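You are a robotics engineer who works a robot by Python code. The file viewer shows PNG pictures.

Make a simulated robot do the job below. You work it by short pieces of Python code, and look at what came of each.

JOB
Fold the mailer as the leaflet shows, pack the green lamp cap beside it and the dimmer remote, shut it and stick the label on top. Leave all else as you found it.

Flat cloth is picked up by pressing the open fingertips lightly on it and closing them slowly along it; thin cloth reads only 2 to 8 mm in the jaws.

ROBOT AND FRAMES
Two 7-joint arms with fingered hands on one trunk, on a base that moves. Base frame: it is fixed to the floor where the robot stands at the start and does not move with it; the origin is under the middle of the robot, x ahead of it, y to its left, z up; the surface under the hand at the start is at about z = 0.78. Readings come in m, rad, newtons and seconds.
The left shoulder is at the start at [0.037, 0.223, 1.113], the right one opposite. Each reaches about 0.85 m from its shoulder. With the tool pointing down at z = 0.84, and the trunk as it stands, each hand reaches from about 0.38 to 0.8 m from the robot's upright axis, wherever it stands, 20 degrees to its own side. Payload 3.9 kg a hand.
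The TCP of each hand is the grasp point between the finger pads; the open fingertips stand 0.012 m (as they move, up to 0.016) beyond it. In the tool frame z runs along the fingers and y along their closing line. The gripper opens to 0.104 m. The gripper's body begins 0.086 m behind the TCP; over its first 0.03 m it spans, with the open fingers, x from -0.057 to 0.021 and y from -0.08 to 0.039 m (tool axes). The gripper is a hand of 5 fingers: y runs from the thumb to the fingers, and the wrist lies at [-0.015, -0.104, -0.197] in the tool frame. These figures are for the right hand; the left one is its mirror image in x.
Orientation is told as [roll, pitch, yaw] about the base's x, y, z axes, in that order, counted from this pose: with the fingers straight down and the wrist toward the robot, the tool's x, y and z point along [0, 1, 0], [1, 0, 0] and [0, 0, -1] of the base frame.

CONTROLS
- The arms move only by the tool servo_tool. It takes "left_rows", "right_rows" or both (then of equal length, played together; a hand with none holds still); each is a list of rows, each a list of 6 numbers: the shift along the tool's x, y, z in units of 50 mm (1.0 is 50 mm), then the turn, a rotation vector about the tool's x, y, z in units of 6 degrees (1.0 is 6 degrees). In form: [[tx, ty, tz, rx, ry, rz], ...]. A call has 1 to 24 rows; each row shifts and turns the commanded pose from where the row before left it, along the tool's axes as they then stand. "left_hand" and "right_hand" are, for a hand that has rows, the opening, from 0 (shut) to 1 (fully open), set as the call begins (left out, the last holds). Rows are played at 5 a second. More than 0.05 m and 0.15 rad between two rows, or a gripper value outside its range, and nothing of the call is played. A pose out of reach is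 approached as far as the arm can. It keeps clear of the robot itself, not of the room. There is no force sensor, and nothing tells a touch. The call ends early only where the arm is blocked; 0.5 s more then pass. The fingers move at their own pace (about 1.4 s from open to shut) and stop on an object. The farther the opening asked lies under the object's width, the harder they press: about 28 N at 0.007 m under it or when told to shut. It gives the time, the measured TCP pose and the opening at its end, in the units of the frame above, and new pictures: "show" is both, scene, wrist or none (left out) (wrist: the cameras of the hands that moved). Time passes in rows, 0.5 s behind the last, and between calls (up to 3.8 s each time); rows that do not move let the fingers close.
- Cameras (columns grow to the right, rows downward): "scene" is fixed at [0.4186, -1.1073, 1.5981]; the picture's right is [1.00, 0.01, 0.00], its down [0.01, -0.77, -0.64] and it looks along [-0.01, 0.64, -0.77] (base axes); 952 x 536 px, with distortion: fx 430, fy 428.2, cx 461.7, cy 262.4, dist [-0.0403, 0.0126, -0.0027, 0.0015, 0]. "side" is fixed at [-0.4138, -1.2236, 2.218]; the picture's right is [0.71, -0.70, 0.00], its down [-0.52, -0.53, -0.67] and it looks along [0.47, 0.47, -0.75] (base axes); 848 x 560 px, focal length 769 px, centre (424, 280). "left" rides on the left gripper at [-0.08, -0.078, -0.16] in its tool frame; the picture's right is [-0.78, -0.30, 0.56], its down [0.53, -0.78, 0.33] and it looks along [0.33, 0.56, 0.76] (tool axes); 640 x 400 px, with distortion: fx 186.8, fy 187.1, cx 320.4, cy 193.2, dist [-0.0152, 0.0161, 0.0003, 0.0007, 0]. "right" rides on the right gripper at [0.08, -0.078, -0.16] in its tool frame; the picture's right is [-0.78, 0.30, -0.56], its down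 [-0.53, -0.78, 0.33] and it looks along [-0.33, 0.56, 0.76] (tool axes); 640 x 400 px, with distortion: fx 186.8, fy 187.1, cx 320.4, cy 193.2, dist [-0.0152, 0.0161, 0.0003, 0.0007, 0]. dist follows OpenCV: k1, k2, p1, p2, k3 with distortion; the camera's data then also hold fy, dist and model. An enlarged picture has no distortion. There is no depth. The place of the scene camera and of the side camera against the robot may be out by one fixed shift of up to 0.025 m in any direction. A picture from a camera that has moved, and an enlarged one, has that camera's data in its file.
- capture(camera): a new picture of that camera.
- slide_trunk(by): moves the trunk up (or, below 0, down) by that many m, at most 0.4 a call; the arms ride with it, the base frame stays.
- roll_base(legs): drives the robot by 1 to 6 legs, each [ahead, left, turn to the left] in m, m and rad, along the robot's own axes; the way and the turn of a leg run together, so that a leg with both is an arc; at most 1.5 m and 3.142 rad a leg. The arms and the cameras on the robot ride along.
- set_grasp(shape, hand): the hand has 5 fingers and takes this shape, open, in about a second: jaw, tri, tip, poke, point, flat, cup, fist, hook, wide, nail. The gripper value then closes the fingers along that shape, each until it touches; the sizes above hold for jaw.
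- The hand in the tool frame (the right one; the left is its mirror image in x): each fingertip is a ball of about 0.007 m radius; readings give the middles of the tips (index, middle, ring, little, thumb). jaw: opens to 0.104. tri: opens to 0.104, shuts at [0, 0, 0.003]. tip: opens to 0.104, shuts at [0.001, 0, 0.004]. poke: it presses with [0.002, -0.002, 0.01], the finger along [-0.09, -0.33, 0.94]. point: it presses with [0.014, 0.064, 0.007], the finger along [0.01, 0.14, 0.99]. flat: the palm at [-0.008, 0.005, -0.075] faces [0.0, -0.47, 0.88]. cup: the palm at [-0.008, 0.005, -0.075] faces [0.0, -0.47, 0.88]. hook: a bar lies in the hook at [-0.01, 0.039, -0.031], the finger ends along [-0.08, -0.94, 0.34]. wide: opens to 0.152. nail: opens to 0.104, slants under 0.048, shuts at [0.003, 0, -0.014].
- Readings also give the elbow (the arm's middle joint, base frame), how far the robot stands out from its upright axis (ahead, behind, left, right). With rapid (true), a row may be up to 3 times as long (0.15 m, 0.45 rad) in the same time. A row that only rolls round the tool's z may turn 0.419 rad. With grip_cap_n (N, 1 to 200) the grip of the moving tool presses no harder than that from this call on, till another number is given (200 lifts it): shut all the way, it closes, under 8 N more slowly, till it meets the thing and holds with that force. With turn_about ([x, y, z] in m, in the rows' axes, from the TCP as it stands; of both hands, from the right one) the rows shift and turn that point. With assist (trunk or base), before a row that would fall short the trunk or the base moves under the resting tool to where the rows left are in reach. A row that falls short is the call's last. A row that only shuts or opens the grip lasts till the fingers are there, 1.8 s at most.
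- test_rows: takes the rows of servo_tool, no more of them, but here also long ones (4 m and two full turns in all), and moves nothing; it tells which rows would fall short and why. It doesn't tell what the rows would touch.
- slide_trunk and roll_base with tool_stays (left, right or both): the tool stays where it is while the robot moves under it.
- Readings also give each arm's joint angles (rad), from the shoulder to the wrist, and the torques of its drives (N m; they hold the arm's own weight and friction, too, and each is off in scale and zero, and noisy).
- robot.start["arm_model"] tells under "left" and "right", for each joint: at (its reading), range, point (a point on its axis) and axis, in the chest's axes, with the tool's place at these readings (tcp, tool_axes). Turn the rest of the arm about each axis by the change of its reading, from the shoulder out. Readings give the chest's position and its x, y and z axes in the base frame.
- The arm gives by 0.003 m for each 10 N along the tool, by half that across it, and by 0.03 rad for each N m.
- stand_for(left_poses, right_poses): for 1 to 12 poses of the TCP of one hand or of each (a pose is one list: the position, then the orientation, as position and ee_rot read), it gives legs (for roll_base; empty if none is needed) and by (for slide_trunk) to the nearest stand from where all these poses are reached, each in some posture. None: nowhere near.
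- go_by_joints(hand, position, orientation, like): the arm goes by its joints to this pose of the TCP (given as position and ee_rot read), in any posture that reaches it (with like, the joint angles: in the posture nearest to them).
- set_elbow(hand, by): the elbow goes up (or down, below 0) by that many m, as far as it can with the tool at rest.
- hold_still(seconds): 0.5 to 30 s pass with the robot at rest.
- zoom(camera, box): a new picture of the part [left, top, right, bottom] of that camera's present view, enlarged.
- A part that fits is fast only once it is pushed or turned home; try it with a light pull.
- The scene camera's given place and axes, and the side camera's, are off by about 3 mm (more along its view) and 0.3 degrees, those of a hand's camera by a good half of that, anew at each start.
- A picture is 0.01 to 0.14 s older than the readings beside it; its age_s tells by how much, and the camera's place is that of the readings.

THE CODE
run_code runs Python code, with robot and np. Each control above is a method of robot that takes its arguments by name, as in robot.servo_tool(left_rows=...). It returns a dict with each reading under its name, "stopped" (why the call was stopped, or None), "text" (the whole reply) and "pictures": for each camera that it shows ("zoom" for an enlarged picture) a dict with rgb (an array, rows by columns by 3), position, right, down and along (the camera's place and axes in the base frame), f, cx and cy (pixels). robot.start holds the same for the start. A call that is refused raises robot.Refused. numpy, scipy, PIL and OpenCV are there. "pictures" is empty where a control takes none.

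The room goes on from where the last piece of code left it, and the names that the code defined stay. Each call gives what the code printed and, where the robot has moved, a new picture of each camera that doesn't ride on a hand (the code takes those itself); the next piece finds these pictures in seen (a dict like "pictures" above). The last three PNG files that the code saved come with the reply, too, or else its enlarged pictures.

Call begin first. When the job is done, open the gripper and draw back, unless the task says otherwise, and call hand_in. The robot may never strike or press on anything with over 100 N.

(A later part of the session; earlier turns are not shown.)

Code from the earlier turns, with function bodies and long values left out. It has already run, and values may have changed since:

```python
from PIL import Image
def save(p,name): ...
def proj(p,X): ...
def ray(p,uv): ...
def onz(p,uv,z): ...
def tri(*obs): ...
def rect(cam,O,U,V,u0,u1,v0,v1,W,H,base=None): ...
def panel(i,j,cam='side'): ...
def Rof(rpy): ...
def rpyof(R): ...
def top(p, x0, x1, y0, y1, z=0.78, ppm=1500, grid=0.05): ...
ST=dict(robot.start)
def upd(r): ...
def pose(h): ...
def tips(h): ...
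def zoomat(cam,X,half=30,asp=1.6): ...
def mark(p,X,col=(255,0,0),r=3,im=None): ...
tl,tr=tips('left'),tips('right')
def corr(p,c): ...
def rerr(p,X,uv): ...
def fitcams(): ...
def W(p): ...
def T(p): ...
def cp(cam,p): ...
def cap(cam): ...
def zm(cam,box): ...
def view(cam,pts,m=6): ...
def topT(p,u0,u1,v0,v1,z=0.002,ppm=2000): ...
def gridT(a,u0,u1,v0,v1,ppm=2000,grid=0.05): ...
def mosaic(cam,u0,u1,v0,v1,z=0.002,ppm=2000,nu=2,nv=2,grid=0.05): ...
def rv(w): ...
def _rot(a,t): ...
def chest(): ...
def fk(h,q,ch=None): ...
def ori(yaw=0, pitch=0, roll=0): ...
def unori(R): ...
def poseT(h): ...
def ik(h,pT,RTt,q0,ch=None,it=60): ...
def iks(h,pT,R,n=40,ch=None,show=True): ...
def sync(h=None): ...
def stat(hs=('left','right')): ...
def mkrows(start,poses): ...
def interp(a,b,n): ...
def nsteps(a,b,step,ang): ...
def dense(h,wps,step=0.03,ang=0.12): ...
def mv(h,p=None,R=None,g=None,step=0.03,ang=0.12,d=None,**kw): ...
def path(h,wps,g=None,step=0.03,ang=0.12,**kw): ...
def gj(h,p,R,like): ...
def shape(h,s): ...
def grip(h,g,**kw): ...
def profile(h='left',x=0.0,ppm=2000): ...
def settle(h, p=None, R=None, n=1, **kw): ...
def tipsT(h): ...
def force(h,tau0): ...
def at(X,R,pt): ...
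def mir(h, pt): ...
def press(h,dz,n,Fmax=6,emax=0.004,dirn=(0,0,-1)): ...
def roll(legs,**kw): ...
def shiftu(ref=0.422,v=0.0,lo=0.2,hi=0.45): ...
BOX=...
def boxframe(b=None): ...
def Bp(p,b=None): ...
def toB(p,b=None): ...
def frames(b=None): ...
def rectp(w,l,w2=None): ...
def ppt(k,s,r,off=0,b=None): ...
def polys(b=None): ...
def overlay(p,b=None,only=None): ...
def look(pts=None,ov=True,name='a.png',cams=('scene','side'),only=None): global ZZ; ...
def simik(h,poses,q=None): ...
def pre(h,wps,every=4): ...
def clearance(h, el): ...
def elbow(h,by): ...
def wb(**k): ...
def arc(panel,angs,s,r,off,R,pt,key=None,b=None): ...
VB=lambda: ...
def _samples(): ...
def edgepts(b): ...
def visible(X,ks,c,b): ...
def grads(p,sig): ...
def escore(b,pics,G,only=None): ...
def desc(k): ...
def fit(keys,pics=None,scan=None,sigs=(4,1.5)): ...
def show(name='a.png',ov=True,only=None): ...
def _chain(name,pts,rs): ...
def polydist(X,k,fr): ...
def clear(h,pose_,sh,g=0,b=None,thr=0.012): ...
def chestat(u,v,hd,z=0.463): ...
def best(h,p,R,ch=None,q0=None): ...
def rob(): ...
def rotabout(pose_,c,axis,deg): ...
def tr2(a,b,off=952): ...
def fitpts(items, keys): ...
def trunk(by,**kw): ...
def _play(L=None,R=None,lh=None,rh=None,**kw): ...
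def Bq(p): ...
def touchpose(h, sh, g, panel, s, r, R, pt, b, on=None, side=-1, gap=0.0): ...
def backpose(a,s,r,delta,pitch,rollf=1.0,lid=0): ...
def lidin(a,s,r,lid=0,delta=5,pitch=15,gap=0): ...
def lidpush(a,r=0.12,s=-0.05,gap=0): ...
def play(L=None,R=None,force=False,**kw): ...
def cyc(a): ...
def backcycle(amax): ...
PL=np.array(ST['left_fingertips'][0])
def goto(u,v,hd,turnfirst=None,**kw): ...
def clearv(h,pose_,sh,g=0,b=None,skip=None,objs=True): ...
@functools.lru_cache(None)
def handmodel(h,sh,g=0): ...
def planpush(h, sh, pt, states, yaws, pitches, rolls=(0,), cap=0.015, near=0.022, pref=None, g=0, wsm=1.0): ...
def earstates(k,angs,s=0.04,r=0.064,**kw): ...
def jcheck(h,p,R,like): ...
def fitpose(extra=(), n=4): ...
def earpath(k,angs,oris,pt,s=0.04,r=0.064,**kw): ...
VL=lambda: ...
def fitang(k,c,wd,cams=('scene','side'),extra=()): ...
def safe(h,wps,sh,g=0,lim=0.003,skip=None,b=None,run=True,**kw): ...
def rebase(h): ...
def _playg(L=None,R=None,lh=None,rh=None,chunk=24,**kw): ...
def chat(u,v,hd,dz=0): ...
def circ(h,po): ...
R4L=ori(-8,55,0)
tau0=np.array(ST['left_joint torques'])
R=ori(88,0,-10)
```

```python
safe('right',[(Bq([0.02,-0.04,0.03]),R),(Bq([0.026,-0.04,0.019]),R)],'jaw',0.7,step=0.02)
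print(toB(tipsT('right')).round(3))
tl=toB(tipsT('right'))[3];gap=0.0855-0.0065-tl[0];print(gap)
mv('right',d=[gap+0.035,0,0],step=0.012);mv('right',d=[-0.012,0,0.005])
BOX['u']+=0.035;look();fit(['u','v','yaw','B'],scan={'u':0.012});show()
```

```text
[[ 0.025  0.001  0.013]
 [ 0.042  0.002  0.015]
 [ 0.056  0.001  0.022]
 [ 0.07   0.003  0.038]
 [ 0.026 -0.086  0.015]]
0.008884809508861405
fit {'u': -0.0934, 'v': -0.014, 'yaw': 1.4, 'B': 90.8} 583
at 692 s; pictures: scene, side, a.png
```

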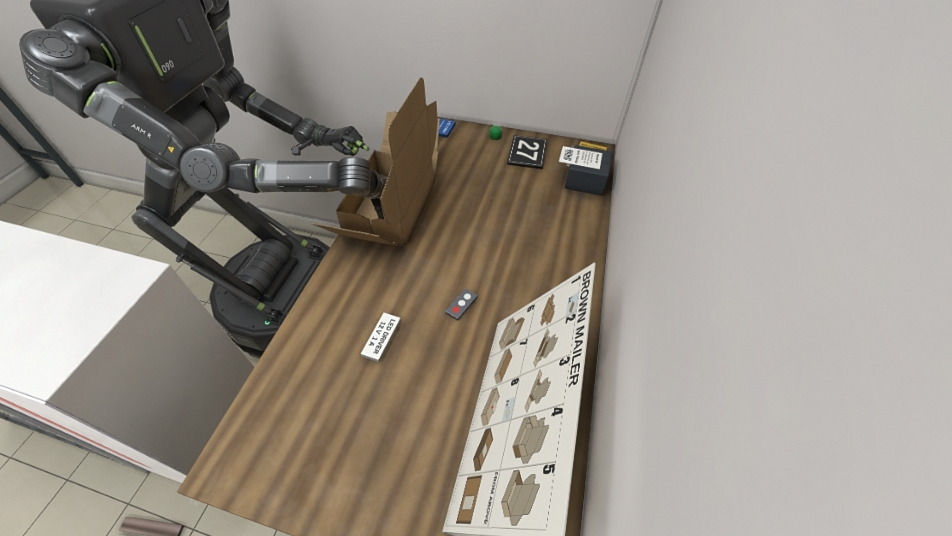

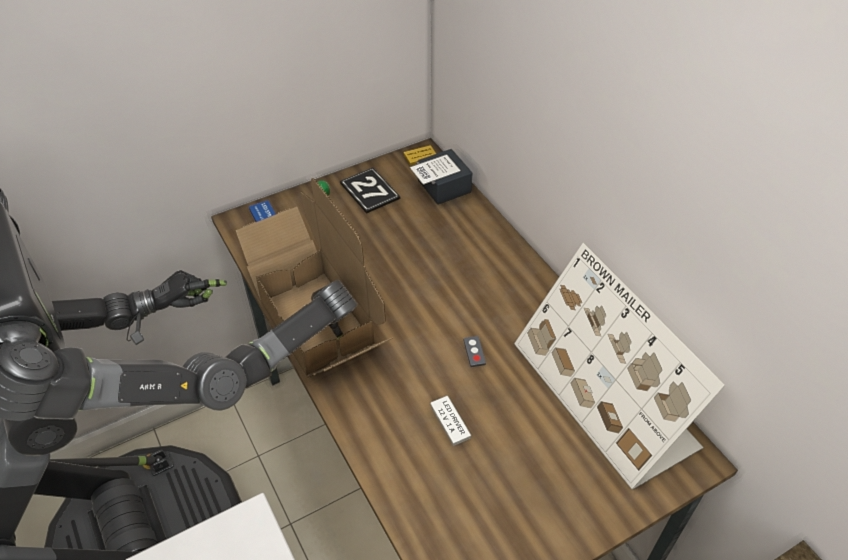

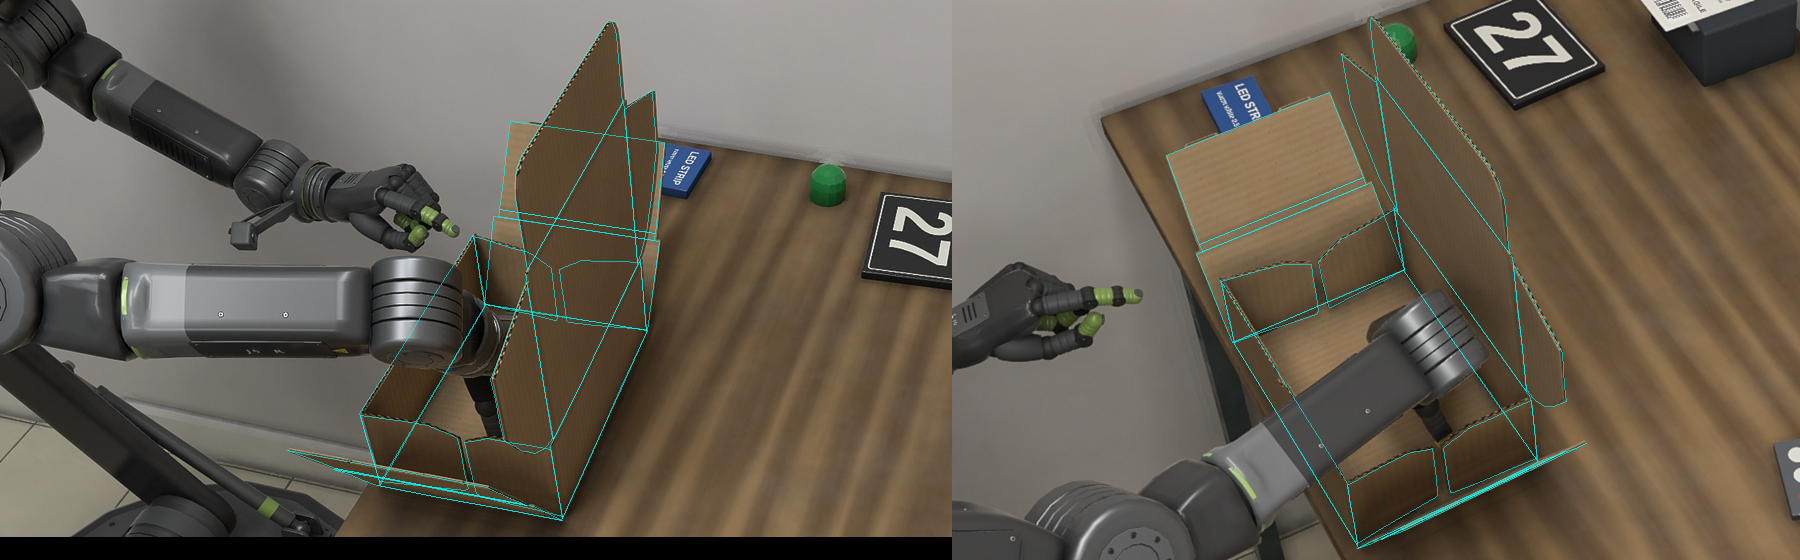

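```python
R=ori(88,-15,-13)
safe('right',[(Bq([0.023,-0.06,0.032]),R)],'jaw',0.7,step=0.02)
mv('right',d=[0,-0.016-0.05,0],step=0.014)
BOX['v']-=0.048;look();fit(['u','v','yaw','eBR'],scan={'v':0.015});show();print(toB(tipsT('right'))[4]);stat(['right'])
```

```text
fit {'u': -0.0922, 'v': -0.0617, 'yaw': 2.5, 'eBR': 89.8} 439
[ 0.0157 -0.1228  0.0397]
r p[-0.0698 -0.141   0.0324] o[ 87.8 -15.1 -12.9] w0.0729 el[-0.39 -0.29  0.25] q[ 0.92  0.21 -0.7   0.91  0.94 -1.28 -1.29] err[-0.9 -1.6  0.4] 0.3deg
at 694 s; pictures: scene, side, a.png
```

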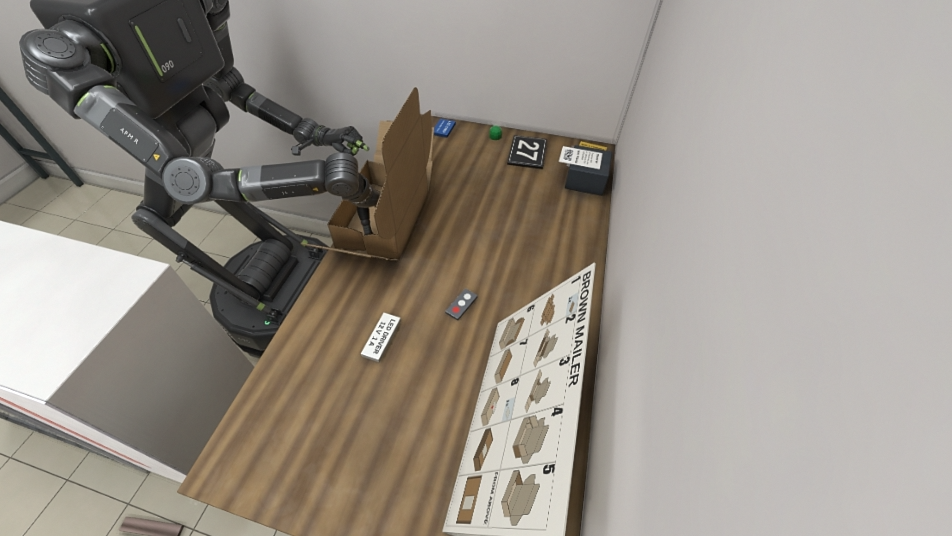

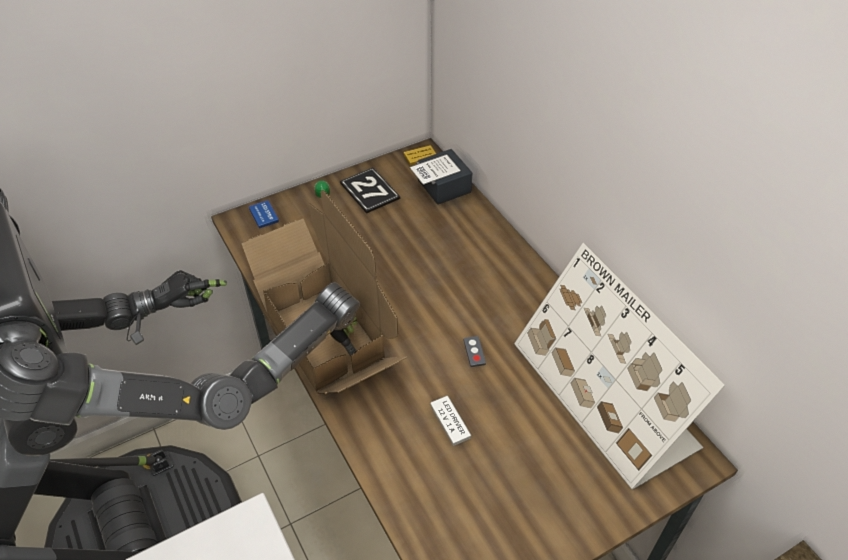

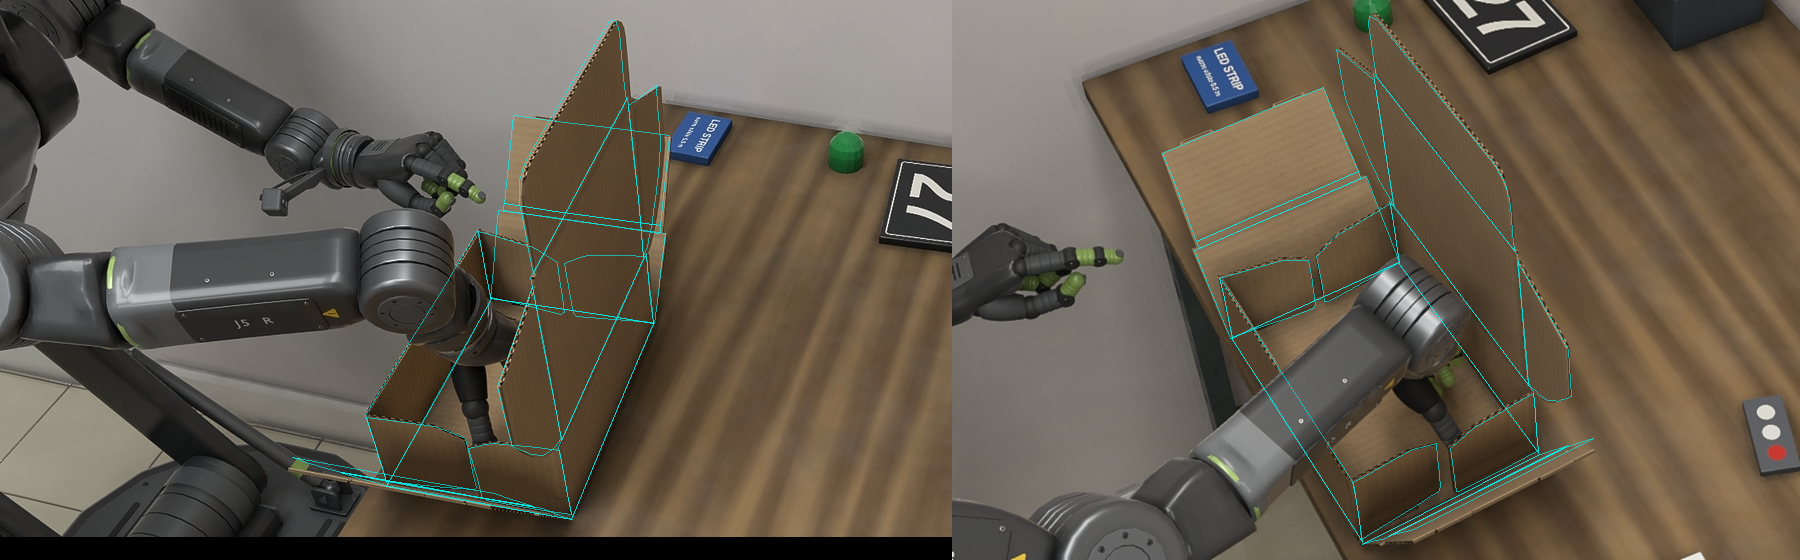

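```python
mv('right',d=[-0.004,-0.055,0],step=0.014)
mv('right',Bq([0.0,-0.055-0.045,0.035]),ori(88,0,-3),step=0.02)
BOX['v']-=0.055;look();fit(['u','v','yaw','oR'],scan={'v':0.012,'oR':10});fitpose(['oR','oL','B','F']);fit(['eBR','eFR','eBL','eFL']);show();stat(['right'])
```

```text
fit {'u': -0.0951, 'v': -0.1168, 'yaw': 2.6, 'oR': 52.0} 544
pose {'u': -0.0964, 'v': -0.117, 'yaw': 2.1, 'oR': 52.1, 'oL': 51.2, 'B': 90.2, 'F': 92.1} 614
fit {'eBR': 89.3, 'eFR': 97.0, 'eBL': 95.7, 'eFL': 93.2} 621
r p[-0.0882 -0.1619  0.0356] o[88.1  0.2 -3. ] w0.0741 el[-0.39 -0.3   0.26] q[ 0.92  0.24 -0.54  0.75  1.2  -1.39 -1.46] err[-0.4 -0.3  0.6] 0.2deg
at 697 s; pictures: scene, side, a.png
```

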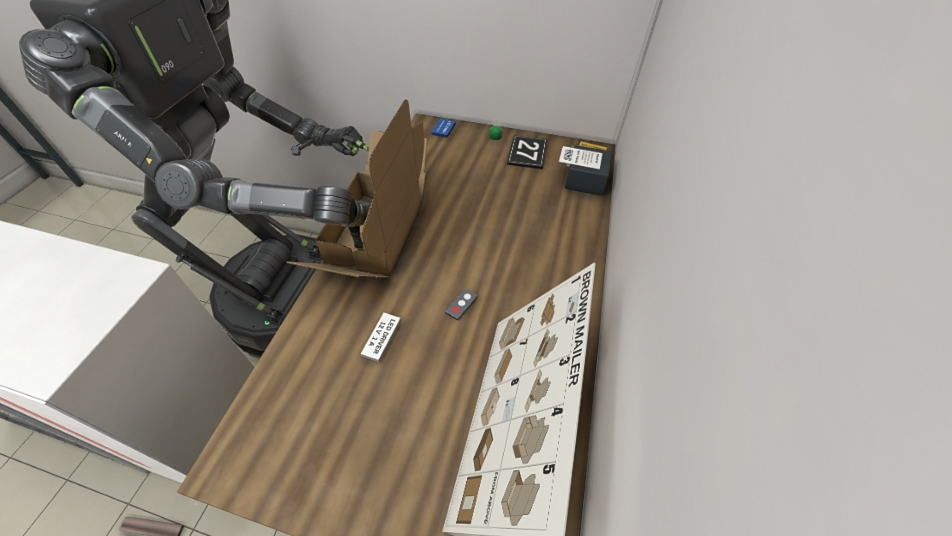

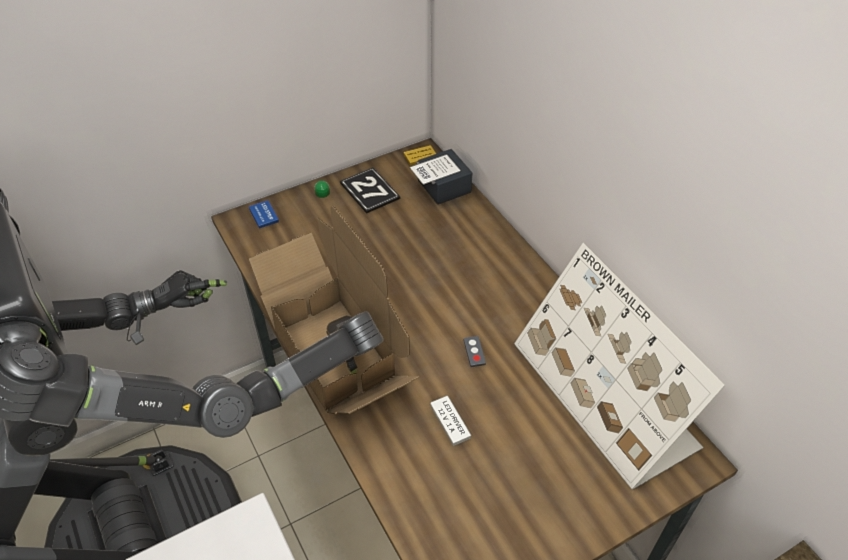

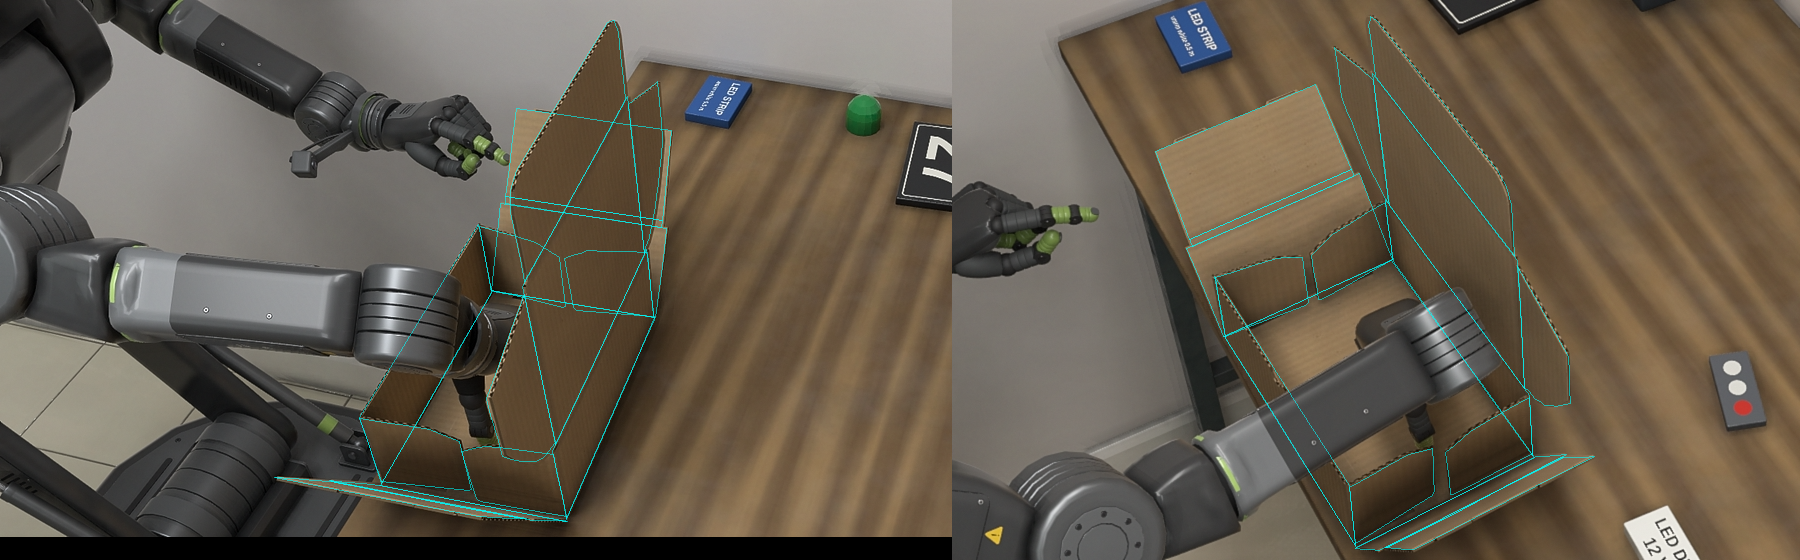

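```python
def rollplan(h,o0,s=-0.012,yawA=70,PA=25):
    k='L' if h=='left' else 'R';sg=-1 if h=='left' else 1;out=[]
    def hp(g):
        nm,P,r=handmodel(h,'jaw',g);return P[list(nm).index('middle_tip')],P[list(nm).index('thumb_tip')]
    S_=[(o0+(90-o0)*t,30*t,0.052,yawA+(90-yawA)*t,PA,0.7) for t in np.linspace(0,1,5)]
    S_+=[(90,tot,0.052+0.006*(tot-30)/75,90,PA*max(0,(90-tot)/60),0.7) for tot in(45,60,75,90,105)]
    for o,tot,r,yw,P_,g in S_:
        b=wb(**{'o'+k:o,'s'+k:tot/2,'i'+k:tot/2});R=ori(sg*yw+BOX['yaw'],P_,0)
        po=touchpose(h,'jaw',g,'i'+k,s+0.011,r,R,hp(g)[0],b,on=['i'+k]);out.append((po,g,b,(round(o),round(tot))))
    for tot,r in((120,0.059),(132,0.06),(144,0.061),(156,0.062),(168,0.063),(180,0.064)):
        b=wb(**{'o'+k:90,'s'+k:tot/2,'i'+k:tot/2});R=ori(sg*90+BOX['yaw'],0,0)
        X=ppt('i'+k,s+0.011,r,-0.008,b);sep=0.1325+0.0085-abs(toB(X)[1]);g=round((sep-0.015)/0.104,3)
        out.append((at(X,R,hp(g)[0]),g,b,(90,tot)))
    return out
RP=rollplan('left',51)
for po,g,b,lab in RP: print(lab,g,toB(po[0]).round(3),clear('left',po,'jaw',g,b,thr=0.014),'| wr',(po[0]+po[1]@[0.015,-0.104,-0.197]).round(2))
for u,v,hd in((-0.62,-0.05,0),(-0.6,-0.03,-5)):
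    ch=chat(u,v,hd);print(u,v,hd)
    for i in(0,4,8,15): best('left',*RP[i][0],ch=ch)
    best('right',Bq([-0.015,-0.035,0.003]),ori(90,0,0),ch=ch)
```

```text
(51, 0) 0.7 [-0.025  0.287  0.078] iL/middle:0 | wr [-0.19  0.34  0.21]
(61, 8) 0.7 [-0.022  0.255  0.109] iL/middle:0 | wr [-0.17  0.31  0.24]
(70, 15) 0.7 [-0.019  0.221  0.126] iL/middle:-0 | wr [-0.15  0.28  0.26]
(80, 22) 0.7 [-0.016  0.185  0.132] iL/middle:-0 | wr [-0.13  0.25  0.27]
(90, 30) 0.7 [-0.012  0.153  0.13 ] iL/middle_tip:0 | wr [-0.11  0.21  0.27]
(90, 45) 0.7 [-0.012  0.141  0.128] iL/middle_tip:0 | wr [-0.1   0.19  0.28]
(90, 60) 0.7 [-0.012  0.129  0.123] iL/middle_tip:0 | wr [-0.1   0.16  0.29]
(90, 75) 0.7 [-0.012  0.12   0.116] iL/middle_tip:0 | wr [-0.1   0.13  0.3 ]
(90, 90) 0.7 [-0.012  0.114  0.106] iL/middle_tip:0 | wr [-0.1  0.1  0.3]
(90, 105) 0.7 [-0.012  0.112  0.09 ] iL/index_tip:0 oL/thumb_tip:14 sL/thumb_tip:14 | wr [-0.1   0.1   0.29]
(90, 120) 0.526 [-0.012  0.106  0.073] oL/thumb_tip:-2 iL/index_tip:-1 sL/thumb:3 eFL/thumb_tip:4 | wr [-0.1   0.09  0.27]
(90, 132) 0.479 [-0.012  0.108  0.061] oL/thumb_tip:-2 iL/index_tip:-1 sL/thumb:3 eFL/thumb_tip:4 | wr [-0.1   0.1   0.26]
(90, 144) 0.409 [-0.012  0.112  0.05 ] oL/thumb_tip:-2 iL/index_tip:-1 eFL/thumb_tip:4 sL/thumb:5 | wr [-0.1   0.1   0.25]
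(90, 156) 0.316 [-0.012  0.116  0.041] oL/thumb_tip:-2 iL/index_tip:-1 eFL/thumb_tip:4 sL/thumb:7 | wr [-0.1   0.1   0.24]
(90, 168) 0.206 [-0.012  0.121  0.033] oL/thumb_tip:-3 iL/ring_tip:-2 eFL/thumb_tip:4 sL/thumb:7 eBL/little_tip:9 | wr [-0.1   0.11  0.23]
(90, 180) 0.082 [-0.012  0.127  0.028] iL/little_tip:-5 eBL/little_tip:-4 oL/thumb_tip:-3 eFL/middle_tip:1 sL/thumb:10 | wr [-0.1   0.11  0.23]
-0.62 -0.05 0
left [ 0.38  0.49 -0.1   1.4   1.5  -1.33 -1.23] el [-0.49  0.33  0.18] m0.68
left [ 0.38  0.34  0.1   1.4   1.32 -1.49 -1.25] el [-0.48  0.29  0.16] m0.52
left [ 1.18  0.66 -1.45  1.25 -0.72  0.92  1.67] el [-0.36  0.36  0.34] m1.06
left [ 0.71  0.35 -0.41  1.25  1.56 -1.43 -1.23] el [-0.4   0.28  0.21] m0.58
left [ 0.95  0.34 -0.9   1.27  1.37 -1.33 -0.9 ] el [-0.35  0.27  0.27] m0.68
left [ 0.9   0.3  -0.78  1.27  1.28 -1.4  -0.92] el [-0.36  0.26  0.25] m0.61
left [ 0.92  0.36 -1.04  1.13  1.46 -1.15 -1.06] el [-0.36  0.27  0.26] m0.76
left [ 0.86  0.32 -0.92  1.13  1.37 -1.22 -1.07] el [-0.36  0.27  0.24] m0.73
right [ 0.93  0.44 -1.13  1.04  1.62 -1.11 -1.24] el [-0.36 -0.39  0.27] m0.84
right [ 0.93  0.44 -1.13  1.04  1.62 -1.11 -1.24] el [-0.36 -0.39  0.27] m0.84
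-0.6 -0.03 -5
left [ 0.2   0.53  0.01  1.59  1.5  -1.28 -1.15] el [-0.48  0.35  0.17] m0.73
left [ 0.24  0.26  0.29  1.59  1.23 -1.57 -1.21] el [-0.47  0.27  0.14] m0.44
left [ 1.1   0.81 -1.38  1.46 -0.81  0.8   1.78] el [-0.34  0.4   0.33] m1.05
left [ 0.55  0.37 -0.27  1.46  1.47 -1.44 -1.12] el [-0.39  0.29  0.19] m0.57
left [ 0.9   0.47 -0.91  1.46  1.36 -1.27 -0.75] el [-0.32  0.31  0.26] m0.73
left [ 0.77  0.35 -0.67  1.46  1.19 -1.44 -0.81] el [-0.34  0.28  0.23] m0.57
left [ 0.86  0.49 -1.07  1.33  1.43 -1.08 -0.9 ] el [-0.33  0.31  0.25] m0.89
left [ 0.73  0.4  -0.8   1.33  1.25 -1.24 -0.94] el [-0.35  0.29  0.22] m0.77
right [ 0.96  0.41 -1.2   1.05  1.66 -1.11 -1.27] el [-0.36 -0.38  0.27] m0.81
right [ 0.93  0.4  -1.13  1.05  1.61 -1.15 -1.27] el [-0.36 -0.38  0.26] m0.80
at 697 s; pictures: none, as the robot has not moved
```

```python
mv('right',Bq([-0.015,-0.035,0.03]),ori(90,0,1),step=0.02)
safe('left',[(np.array([-0.28,0.2,0.08]),ori(-15,35,0)),(np.array([-0.25,0.12,0.17]),ori(-30,15,0))],'point',chunk=3)
goto(-0.62,-0.05,0,tool_stays='right');stat()
pl=cap('left');pr=cap('right')
Image.fromarray(np.hstack([np.array(overlay(pl)),np.array(overlay(pr))])).resize((1920,600)).save('a.png')
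```

```text
None robot at [-0.6196 -0.051 ] -0.1
l p[-0.2065  0.0807  0.1696] o[-30.2  14.9   0.5] w0.0000 el[-0.54  0.25  0.13] q[ 0.16  0.24 -0.15  2.3   0.48 -1.47 -0.09] err[0. 0. 0.] 0.0deg
r p[-0.1088 -0.1519  0.0282] o[90.2 -0.1  1. ] w0.0741 el[-0.38 -0.35  0.22] q[ 0.76  0.28 -0.6   1.09  1.19 -1.44 -1.23] err[ 1.2  0.6 -1.8] 0.2deg
at 705 s; pictures: scene, side, a.png
```

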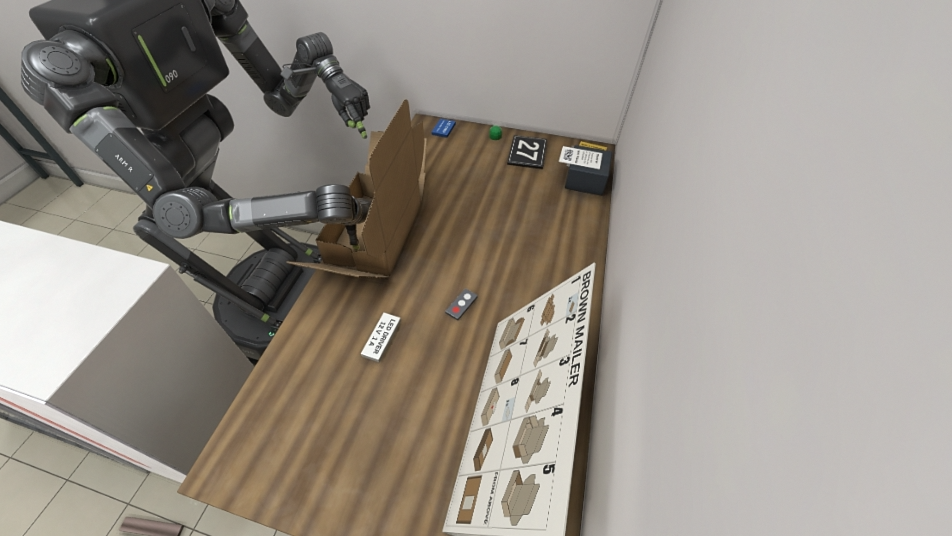

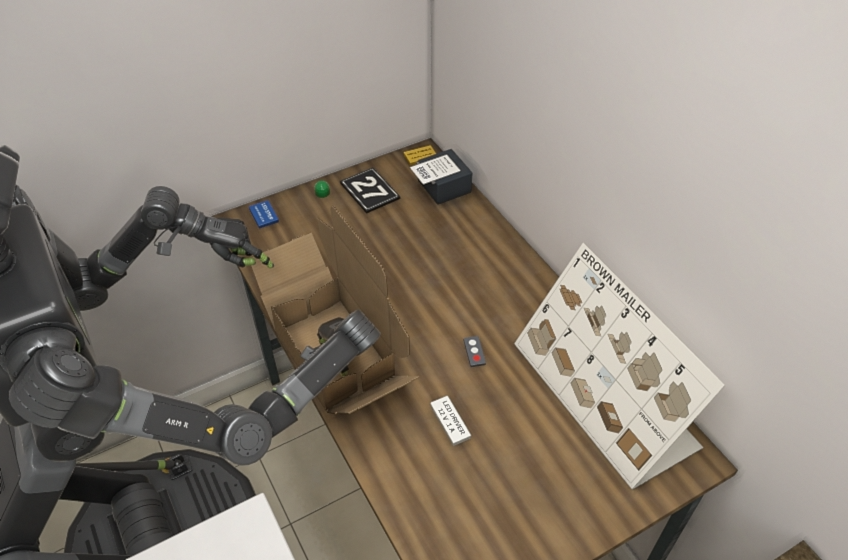

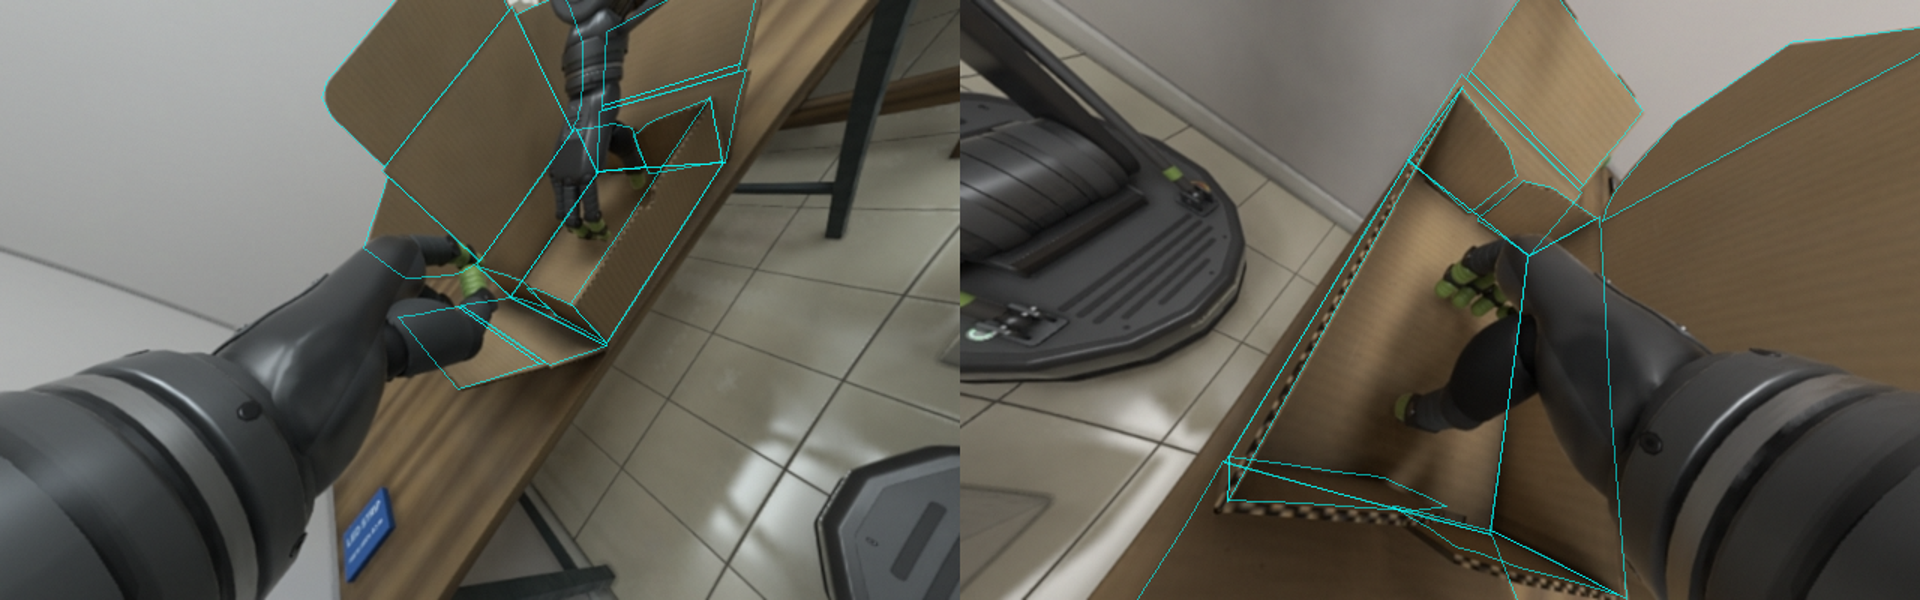

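```python
look(ov=False)
pics=list(ZZ.values())+[zm('right',[150,20,480,380]),zm('left',[290,30,520,270])]
fit(['u','v','yaw','F','B'],pics=pics,sigs=(3,1.5))
fit(['eFL','eBL','eFR','eBR','oL','oR'],pics=pics,sigs=(3,1.5))
z=zm('right',[270,0,460,190]);z2=zm('right',[160,250,340,380])
Image.fromarray(np.hstack([z['rgb'],np.array(overlay(z))])).save('a.png');save(z2,'b.png')
```

```text
fit {'u': -0.0969, 'v': -0.1171, 'yaw': 2.1, 'F': 92.1, 'B': 90.0} 891
fit {'eFL': 96.5, 'eBL': 95.7, 'eFR': 96.1, 'eBR': 89.3, 'oL': 51.0, 'oR': 52.2} 909
at 705 s; pictures: a.png, b.png
```

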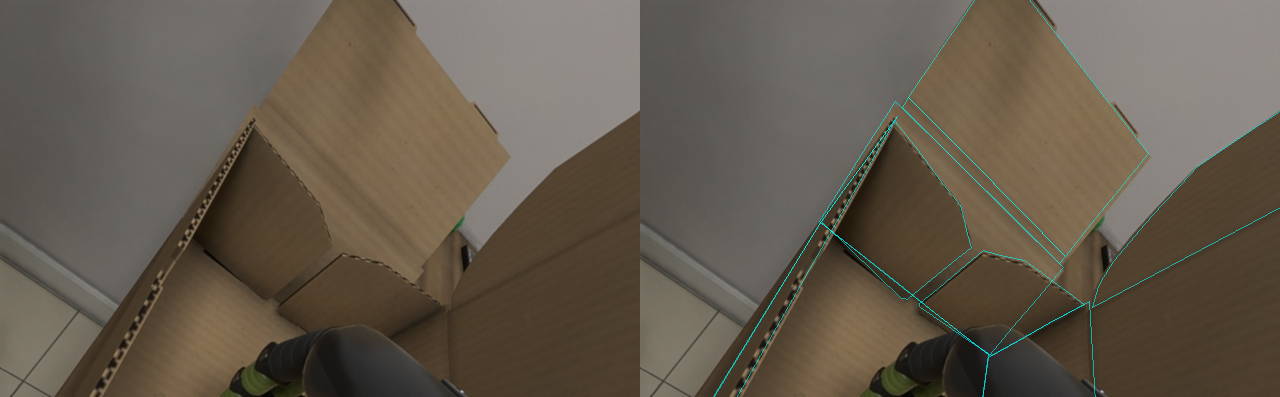

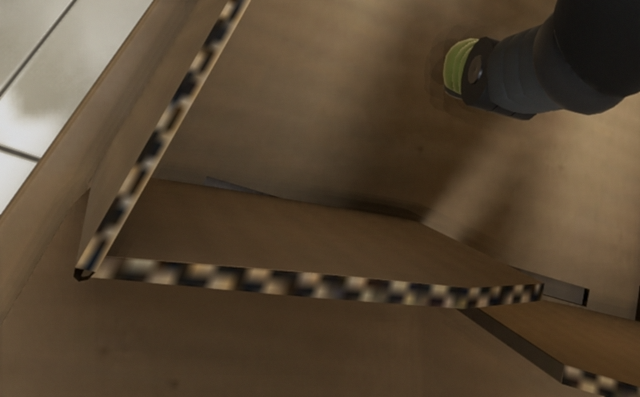

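```python
Rn=ori(-45,-8,0)
p1=at(Bq([-0.062,0.07,0.074]),Rn,PL);p2=at(Bq([-0.0795,0.07,0.074]),Rn,PL)
print(clear('left',p1,'point',thr=0.02));print(clear('left',p2,'point',b=wb(F=89),thr=0.02))
pre('left',[at(Bq([-0.062,0.07,0.2]),Rn,PL),p1])
```

```text
F/index:8 eFL/middle:17
F/index:-5 eFL/middle:18
0 [ 0.3   0.22 -0.24  2.24  0.48 -1.63 -0.07] e0.000 el [-0.5   0.24  0.14] wr [-0.31  0.15  0.36]
4 [ 0.6   0.1  -0.44  1.95  0.53 -1.91 -0.07] e0.000 el [-0.41  0.2   0.18] wr [-0.24  0.07  0.39]
8 [ 0.42  0.15 -0.48  1.85  0.46 -1.62 -0.15] e0.000 el [-0.46  0.22  0.15] wr [-0.24  0.07  0.29]
at 705 s; pictures: none, as the robot has not moved
```

```python
Rn=ori(-86,0,-3)
p0=at(Bq([-0.062,0.06,0.2]),Rn,PL);p1=at(Bq([-0.062,0.06,0.074]),Rn,PL);p2=at(Bq([-0.0795,0.06,0.074]),Rn,PL)
print(clear('left',p1,'point',thr=0.02));print(clear('left',p2,'point',b=wb(F=89),thr=0.02))
rebase('right');mv('right',Bq([-0.015,-0.035,0.0165]),ori(91,0,1));press('right',0.0035,4,Fmax=16,emax=0.007)
safe('left',[p0,p1],'point',chunk=3);rebase('left');mv('left',*p1)
z0=zm('right',[150,20,480,380])
mv('left',*p2,step=0.006);print(toB(tipsT('left'))[0]);mv('left',*p1,step=0.01)
z1=zm('right',[150,20,480,380])
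Image.fromarray(np.hstack([z0['rgb'],z1['rgb']])).save('b.png')
look();fit(['u','v','yaw','F','B'],sigs=(2,1.5));show();stat()
```

```text
eFL/middle:12 F/thumb_tip:14
F/index:2 eFL/middle:10
rebase right [ 1.6  2.3 -0.6] [-0.1   0.05  0.06]
[-110.7 -152.6   13. ] [ 0.2 -1.7  1. ] [ 1.6  1.6 -0.7] [ 9.8  9.2 13.8 25.6 10.7] [0. 0. 0. 0. 0.]
[-110.7 -152.6    9.5] [1.2 0.2 2.1] [ 1.4  1.5 -3. ] [ 7.5  8.5 11.6 23.6  8.1] [0.  1.9 0.  0.  0. ]
[-110.7 -152.6    6. ] [2.8 2.1 6.1] [ 0.7  0.7 -7.1] [ 8.1  8.7 12.3 24.2  8.5] [0.  2.4 0.  0.  0. ]
[-110.7 -152.6    2.5] [0.8 2.  8.7] [  0.2   1.1 -13.3] [ 7.4  7.7 11.8 23.8  7.3] [0.  1.7 0.  0.  0. ]
rebase left [0.  0.1 0.5] [-0.09 -0.14 -0.08]
[-0.0779  0.0597  0.0721]
fit {'u': -0.096, 'v': -0.1168, 'yaw': 2.2, 'F': 91.9, 'B': 90.3} 567
l p[-0.1513  0.0049  0.0735] o[-86.1   0.1  -2.9] w0.0000 el[-0.4   0.24  0.2 ] q[ 0.66  0.23 -0.52  1.4   1.07 -1.54 -0.93] err[-0.3  0.7  0.3] 0.2deg
r p[-0.1096 -0.1526  0.0116] o[91.2  0.9  0.5] w0.0714 el[-0.38 -0.35  0.22] q[ 0.75  0.26 -0.59  1.03  1.2  -1.4  -1.3 ] err[1.1 0.  9.1] 1.0deg
at 723 s; pictures: scene, side, b.png, a.png
```

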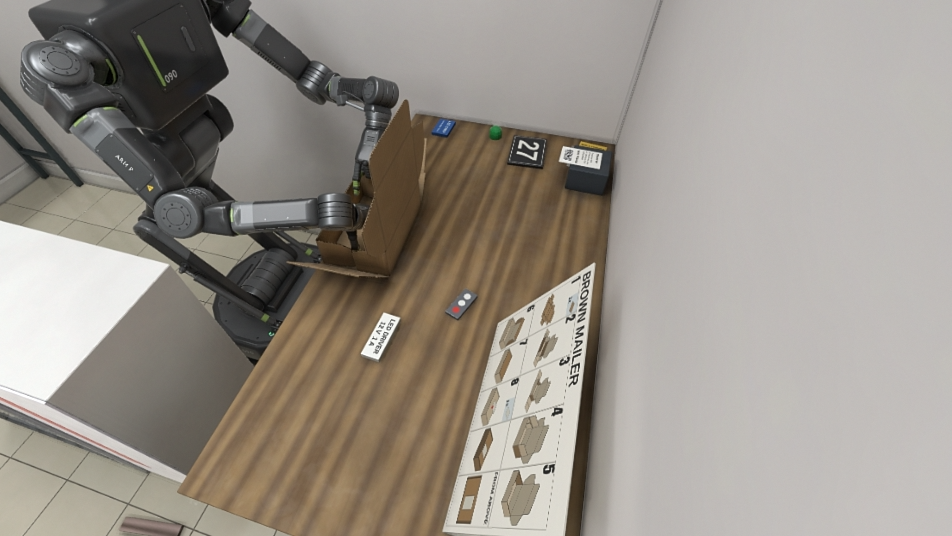

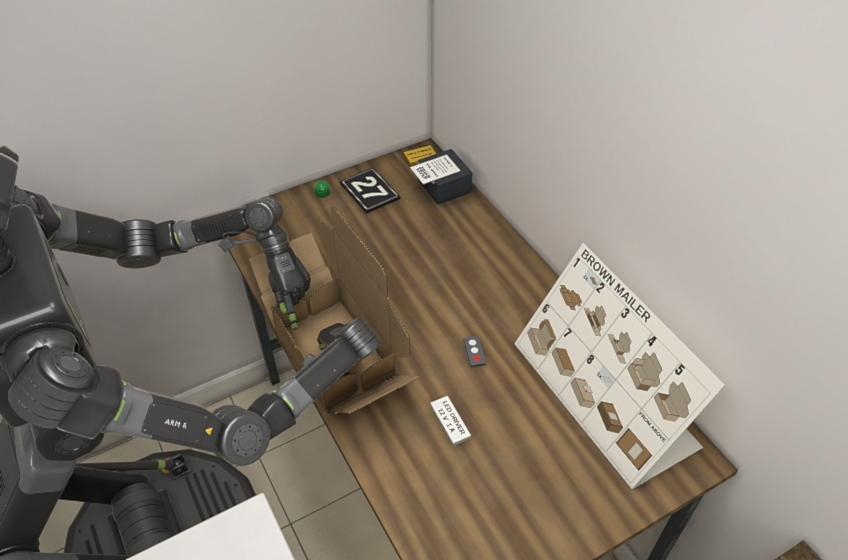

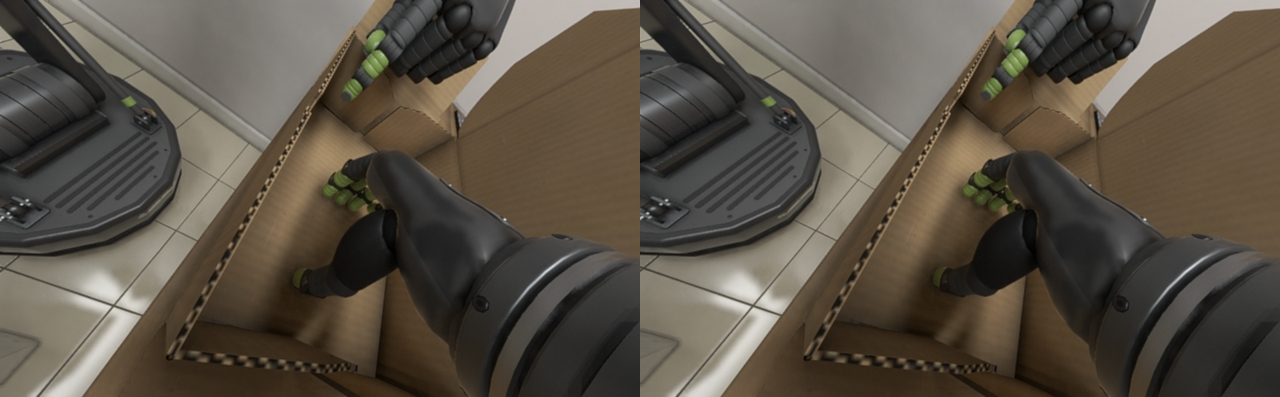

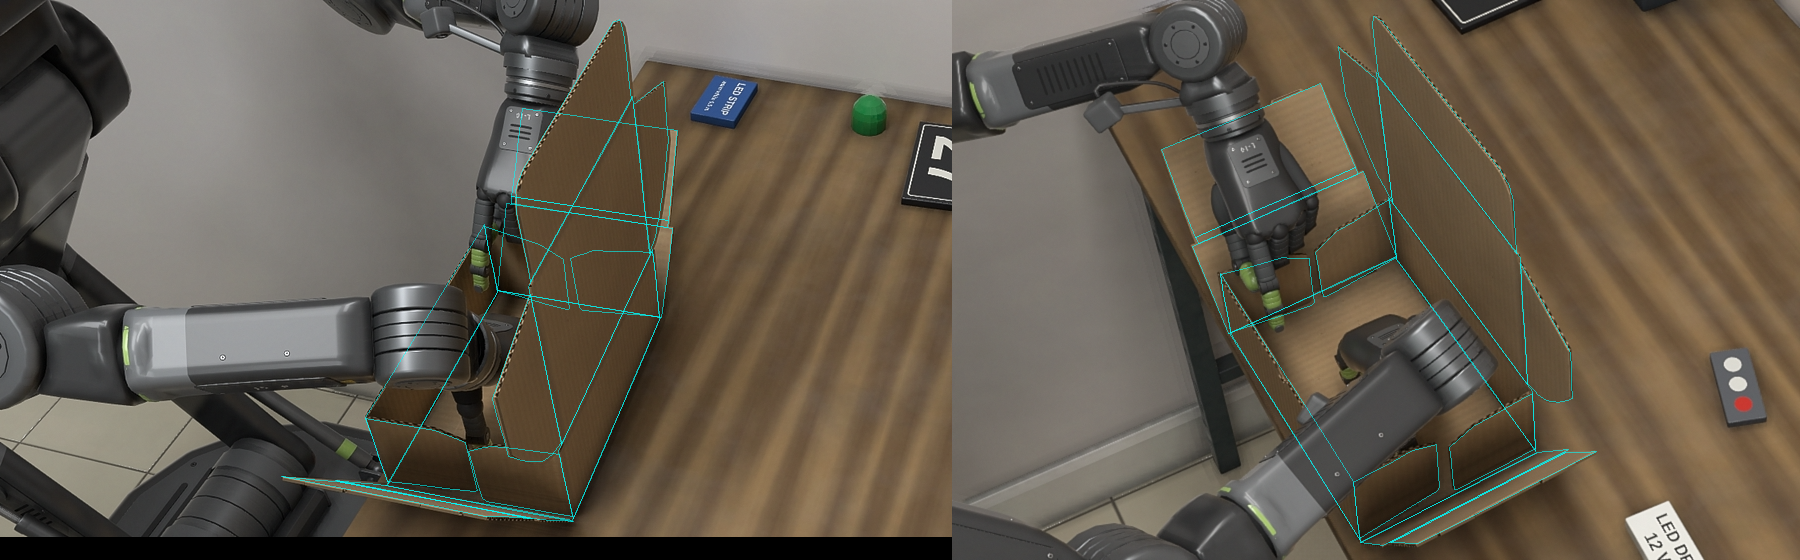

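```python
p2=at(Bq([-0.0828,0.06,0.074]),Rn,PL)
mv('left',*p2,step=0.006);print(toB(tipsT('left'))[0]);mv('left',*p1,step=0.01)
z1=zm('right',[150,20,480,380])
Image.fromarray(np.hstack([z0['rgb'],z1['rgb']])).save('b.png')
safe('left',[at(Bq([-0.062,0.07,0.2]),Rn,PL),(Bq([-0.04,0.25,0.2]),ori(-72,15,0))],'point',chunk=3)
shape('left','jaw');grip('left',0.7)
look();fit(['u','v','yaw','F','B','oL'],sigs=(2,1.5));show();stat()
```

```text
[-0.0814  0.0606  0.0727]
fit {'u': -0.0961, 'v': -0.1169, 'yaw': 2.2, 'F': 90.8, 'B': 90.2, 'oL': 51.1} 605
l p[-0.1475  0.1319  0.2004] o[-72.   14.7   0.2] w0.0726 el[-0.44  0.33  0.21] q[ 0.58  0.52 -0.16  1.7   1.37 -1.57 -0.78] err[-2.   0.4  0.4] 0.4deg
r p[-0.1102 -0.1528  0.0121] o[91.2  0.4  0.4] w0.0711 el[-0.38 -0.35  0.22] q[ 0.75  0.26 -0.6   1.03  1.2  -1.4  -1.3 ] err[ 0.4 -0.2  9.6] 0.7deg
at 731 s; pictures: scene, side, b.png, a.png
```

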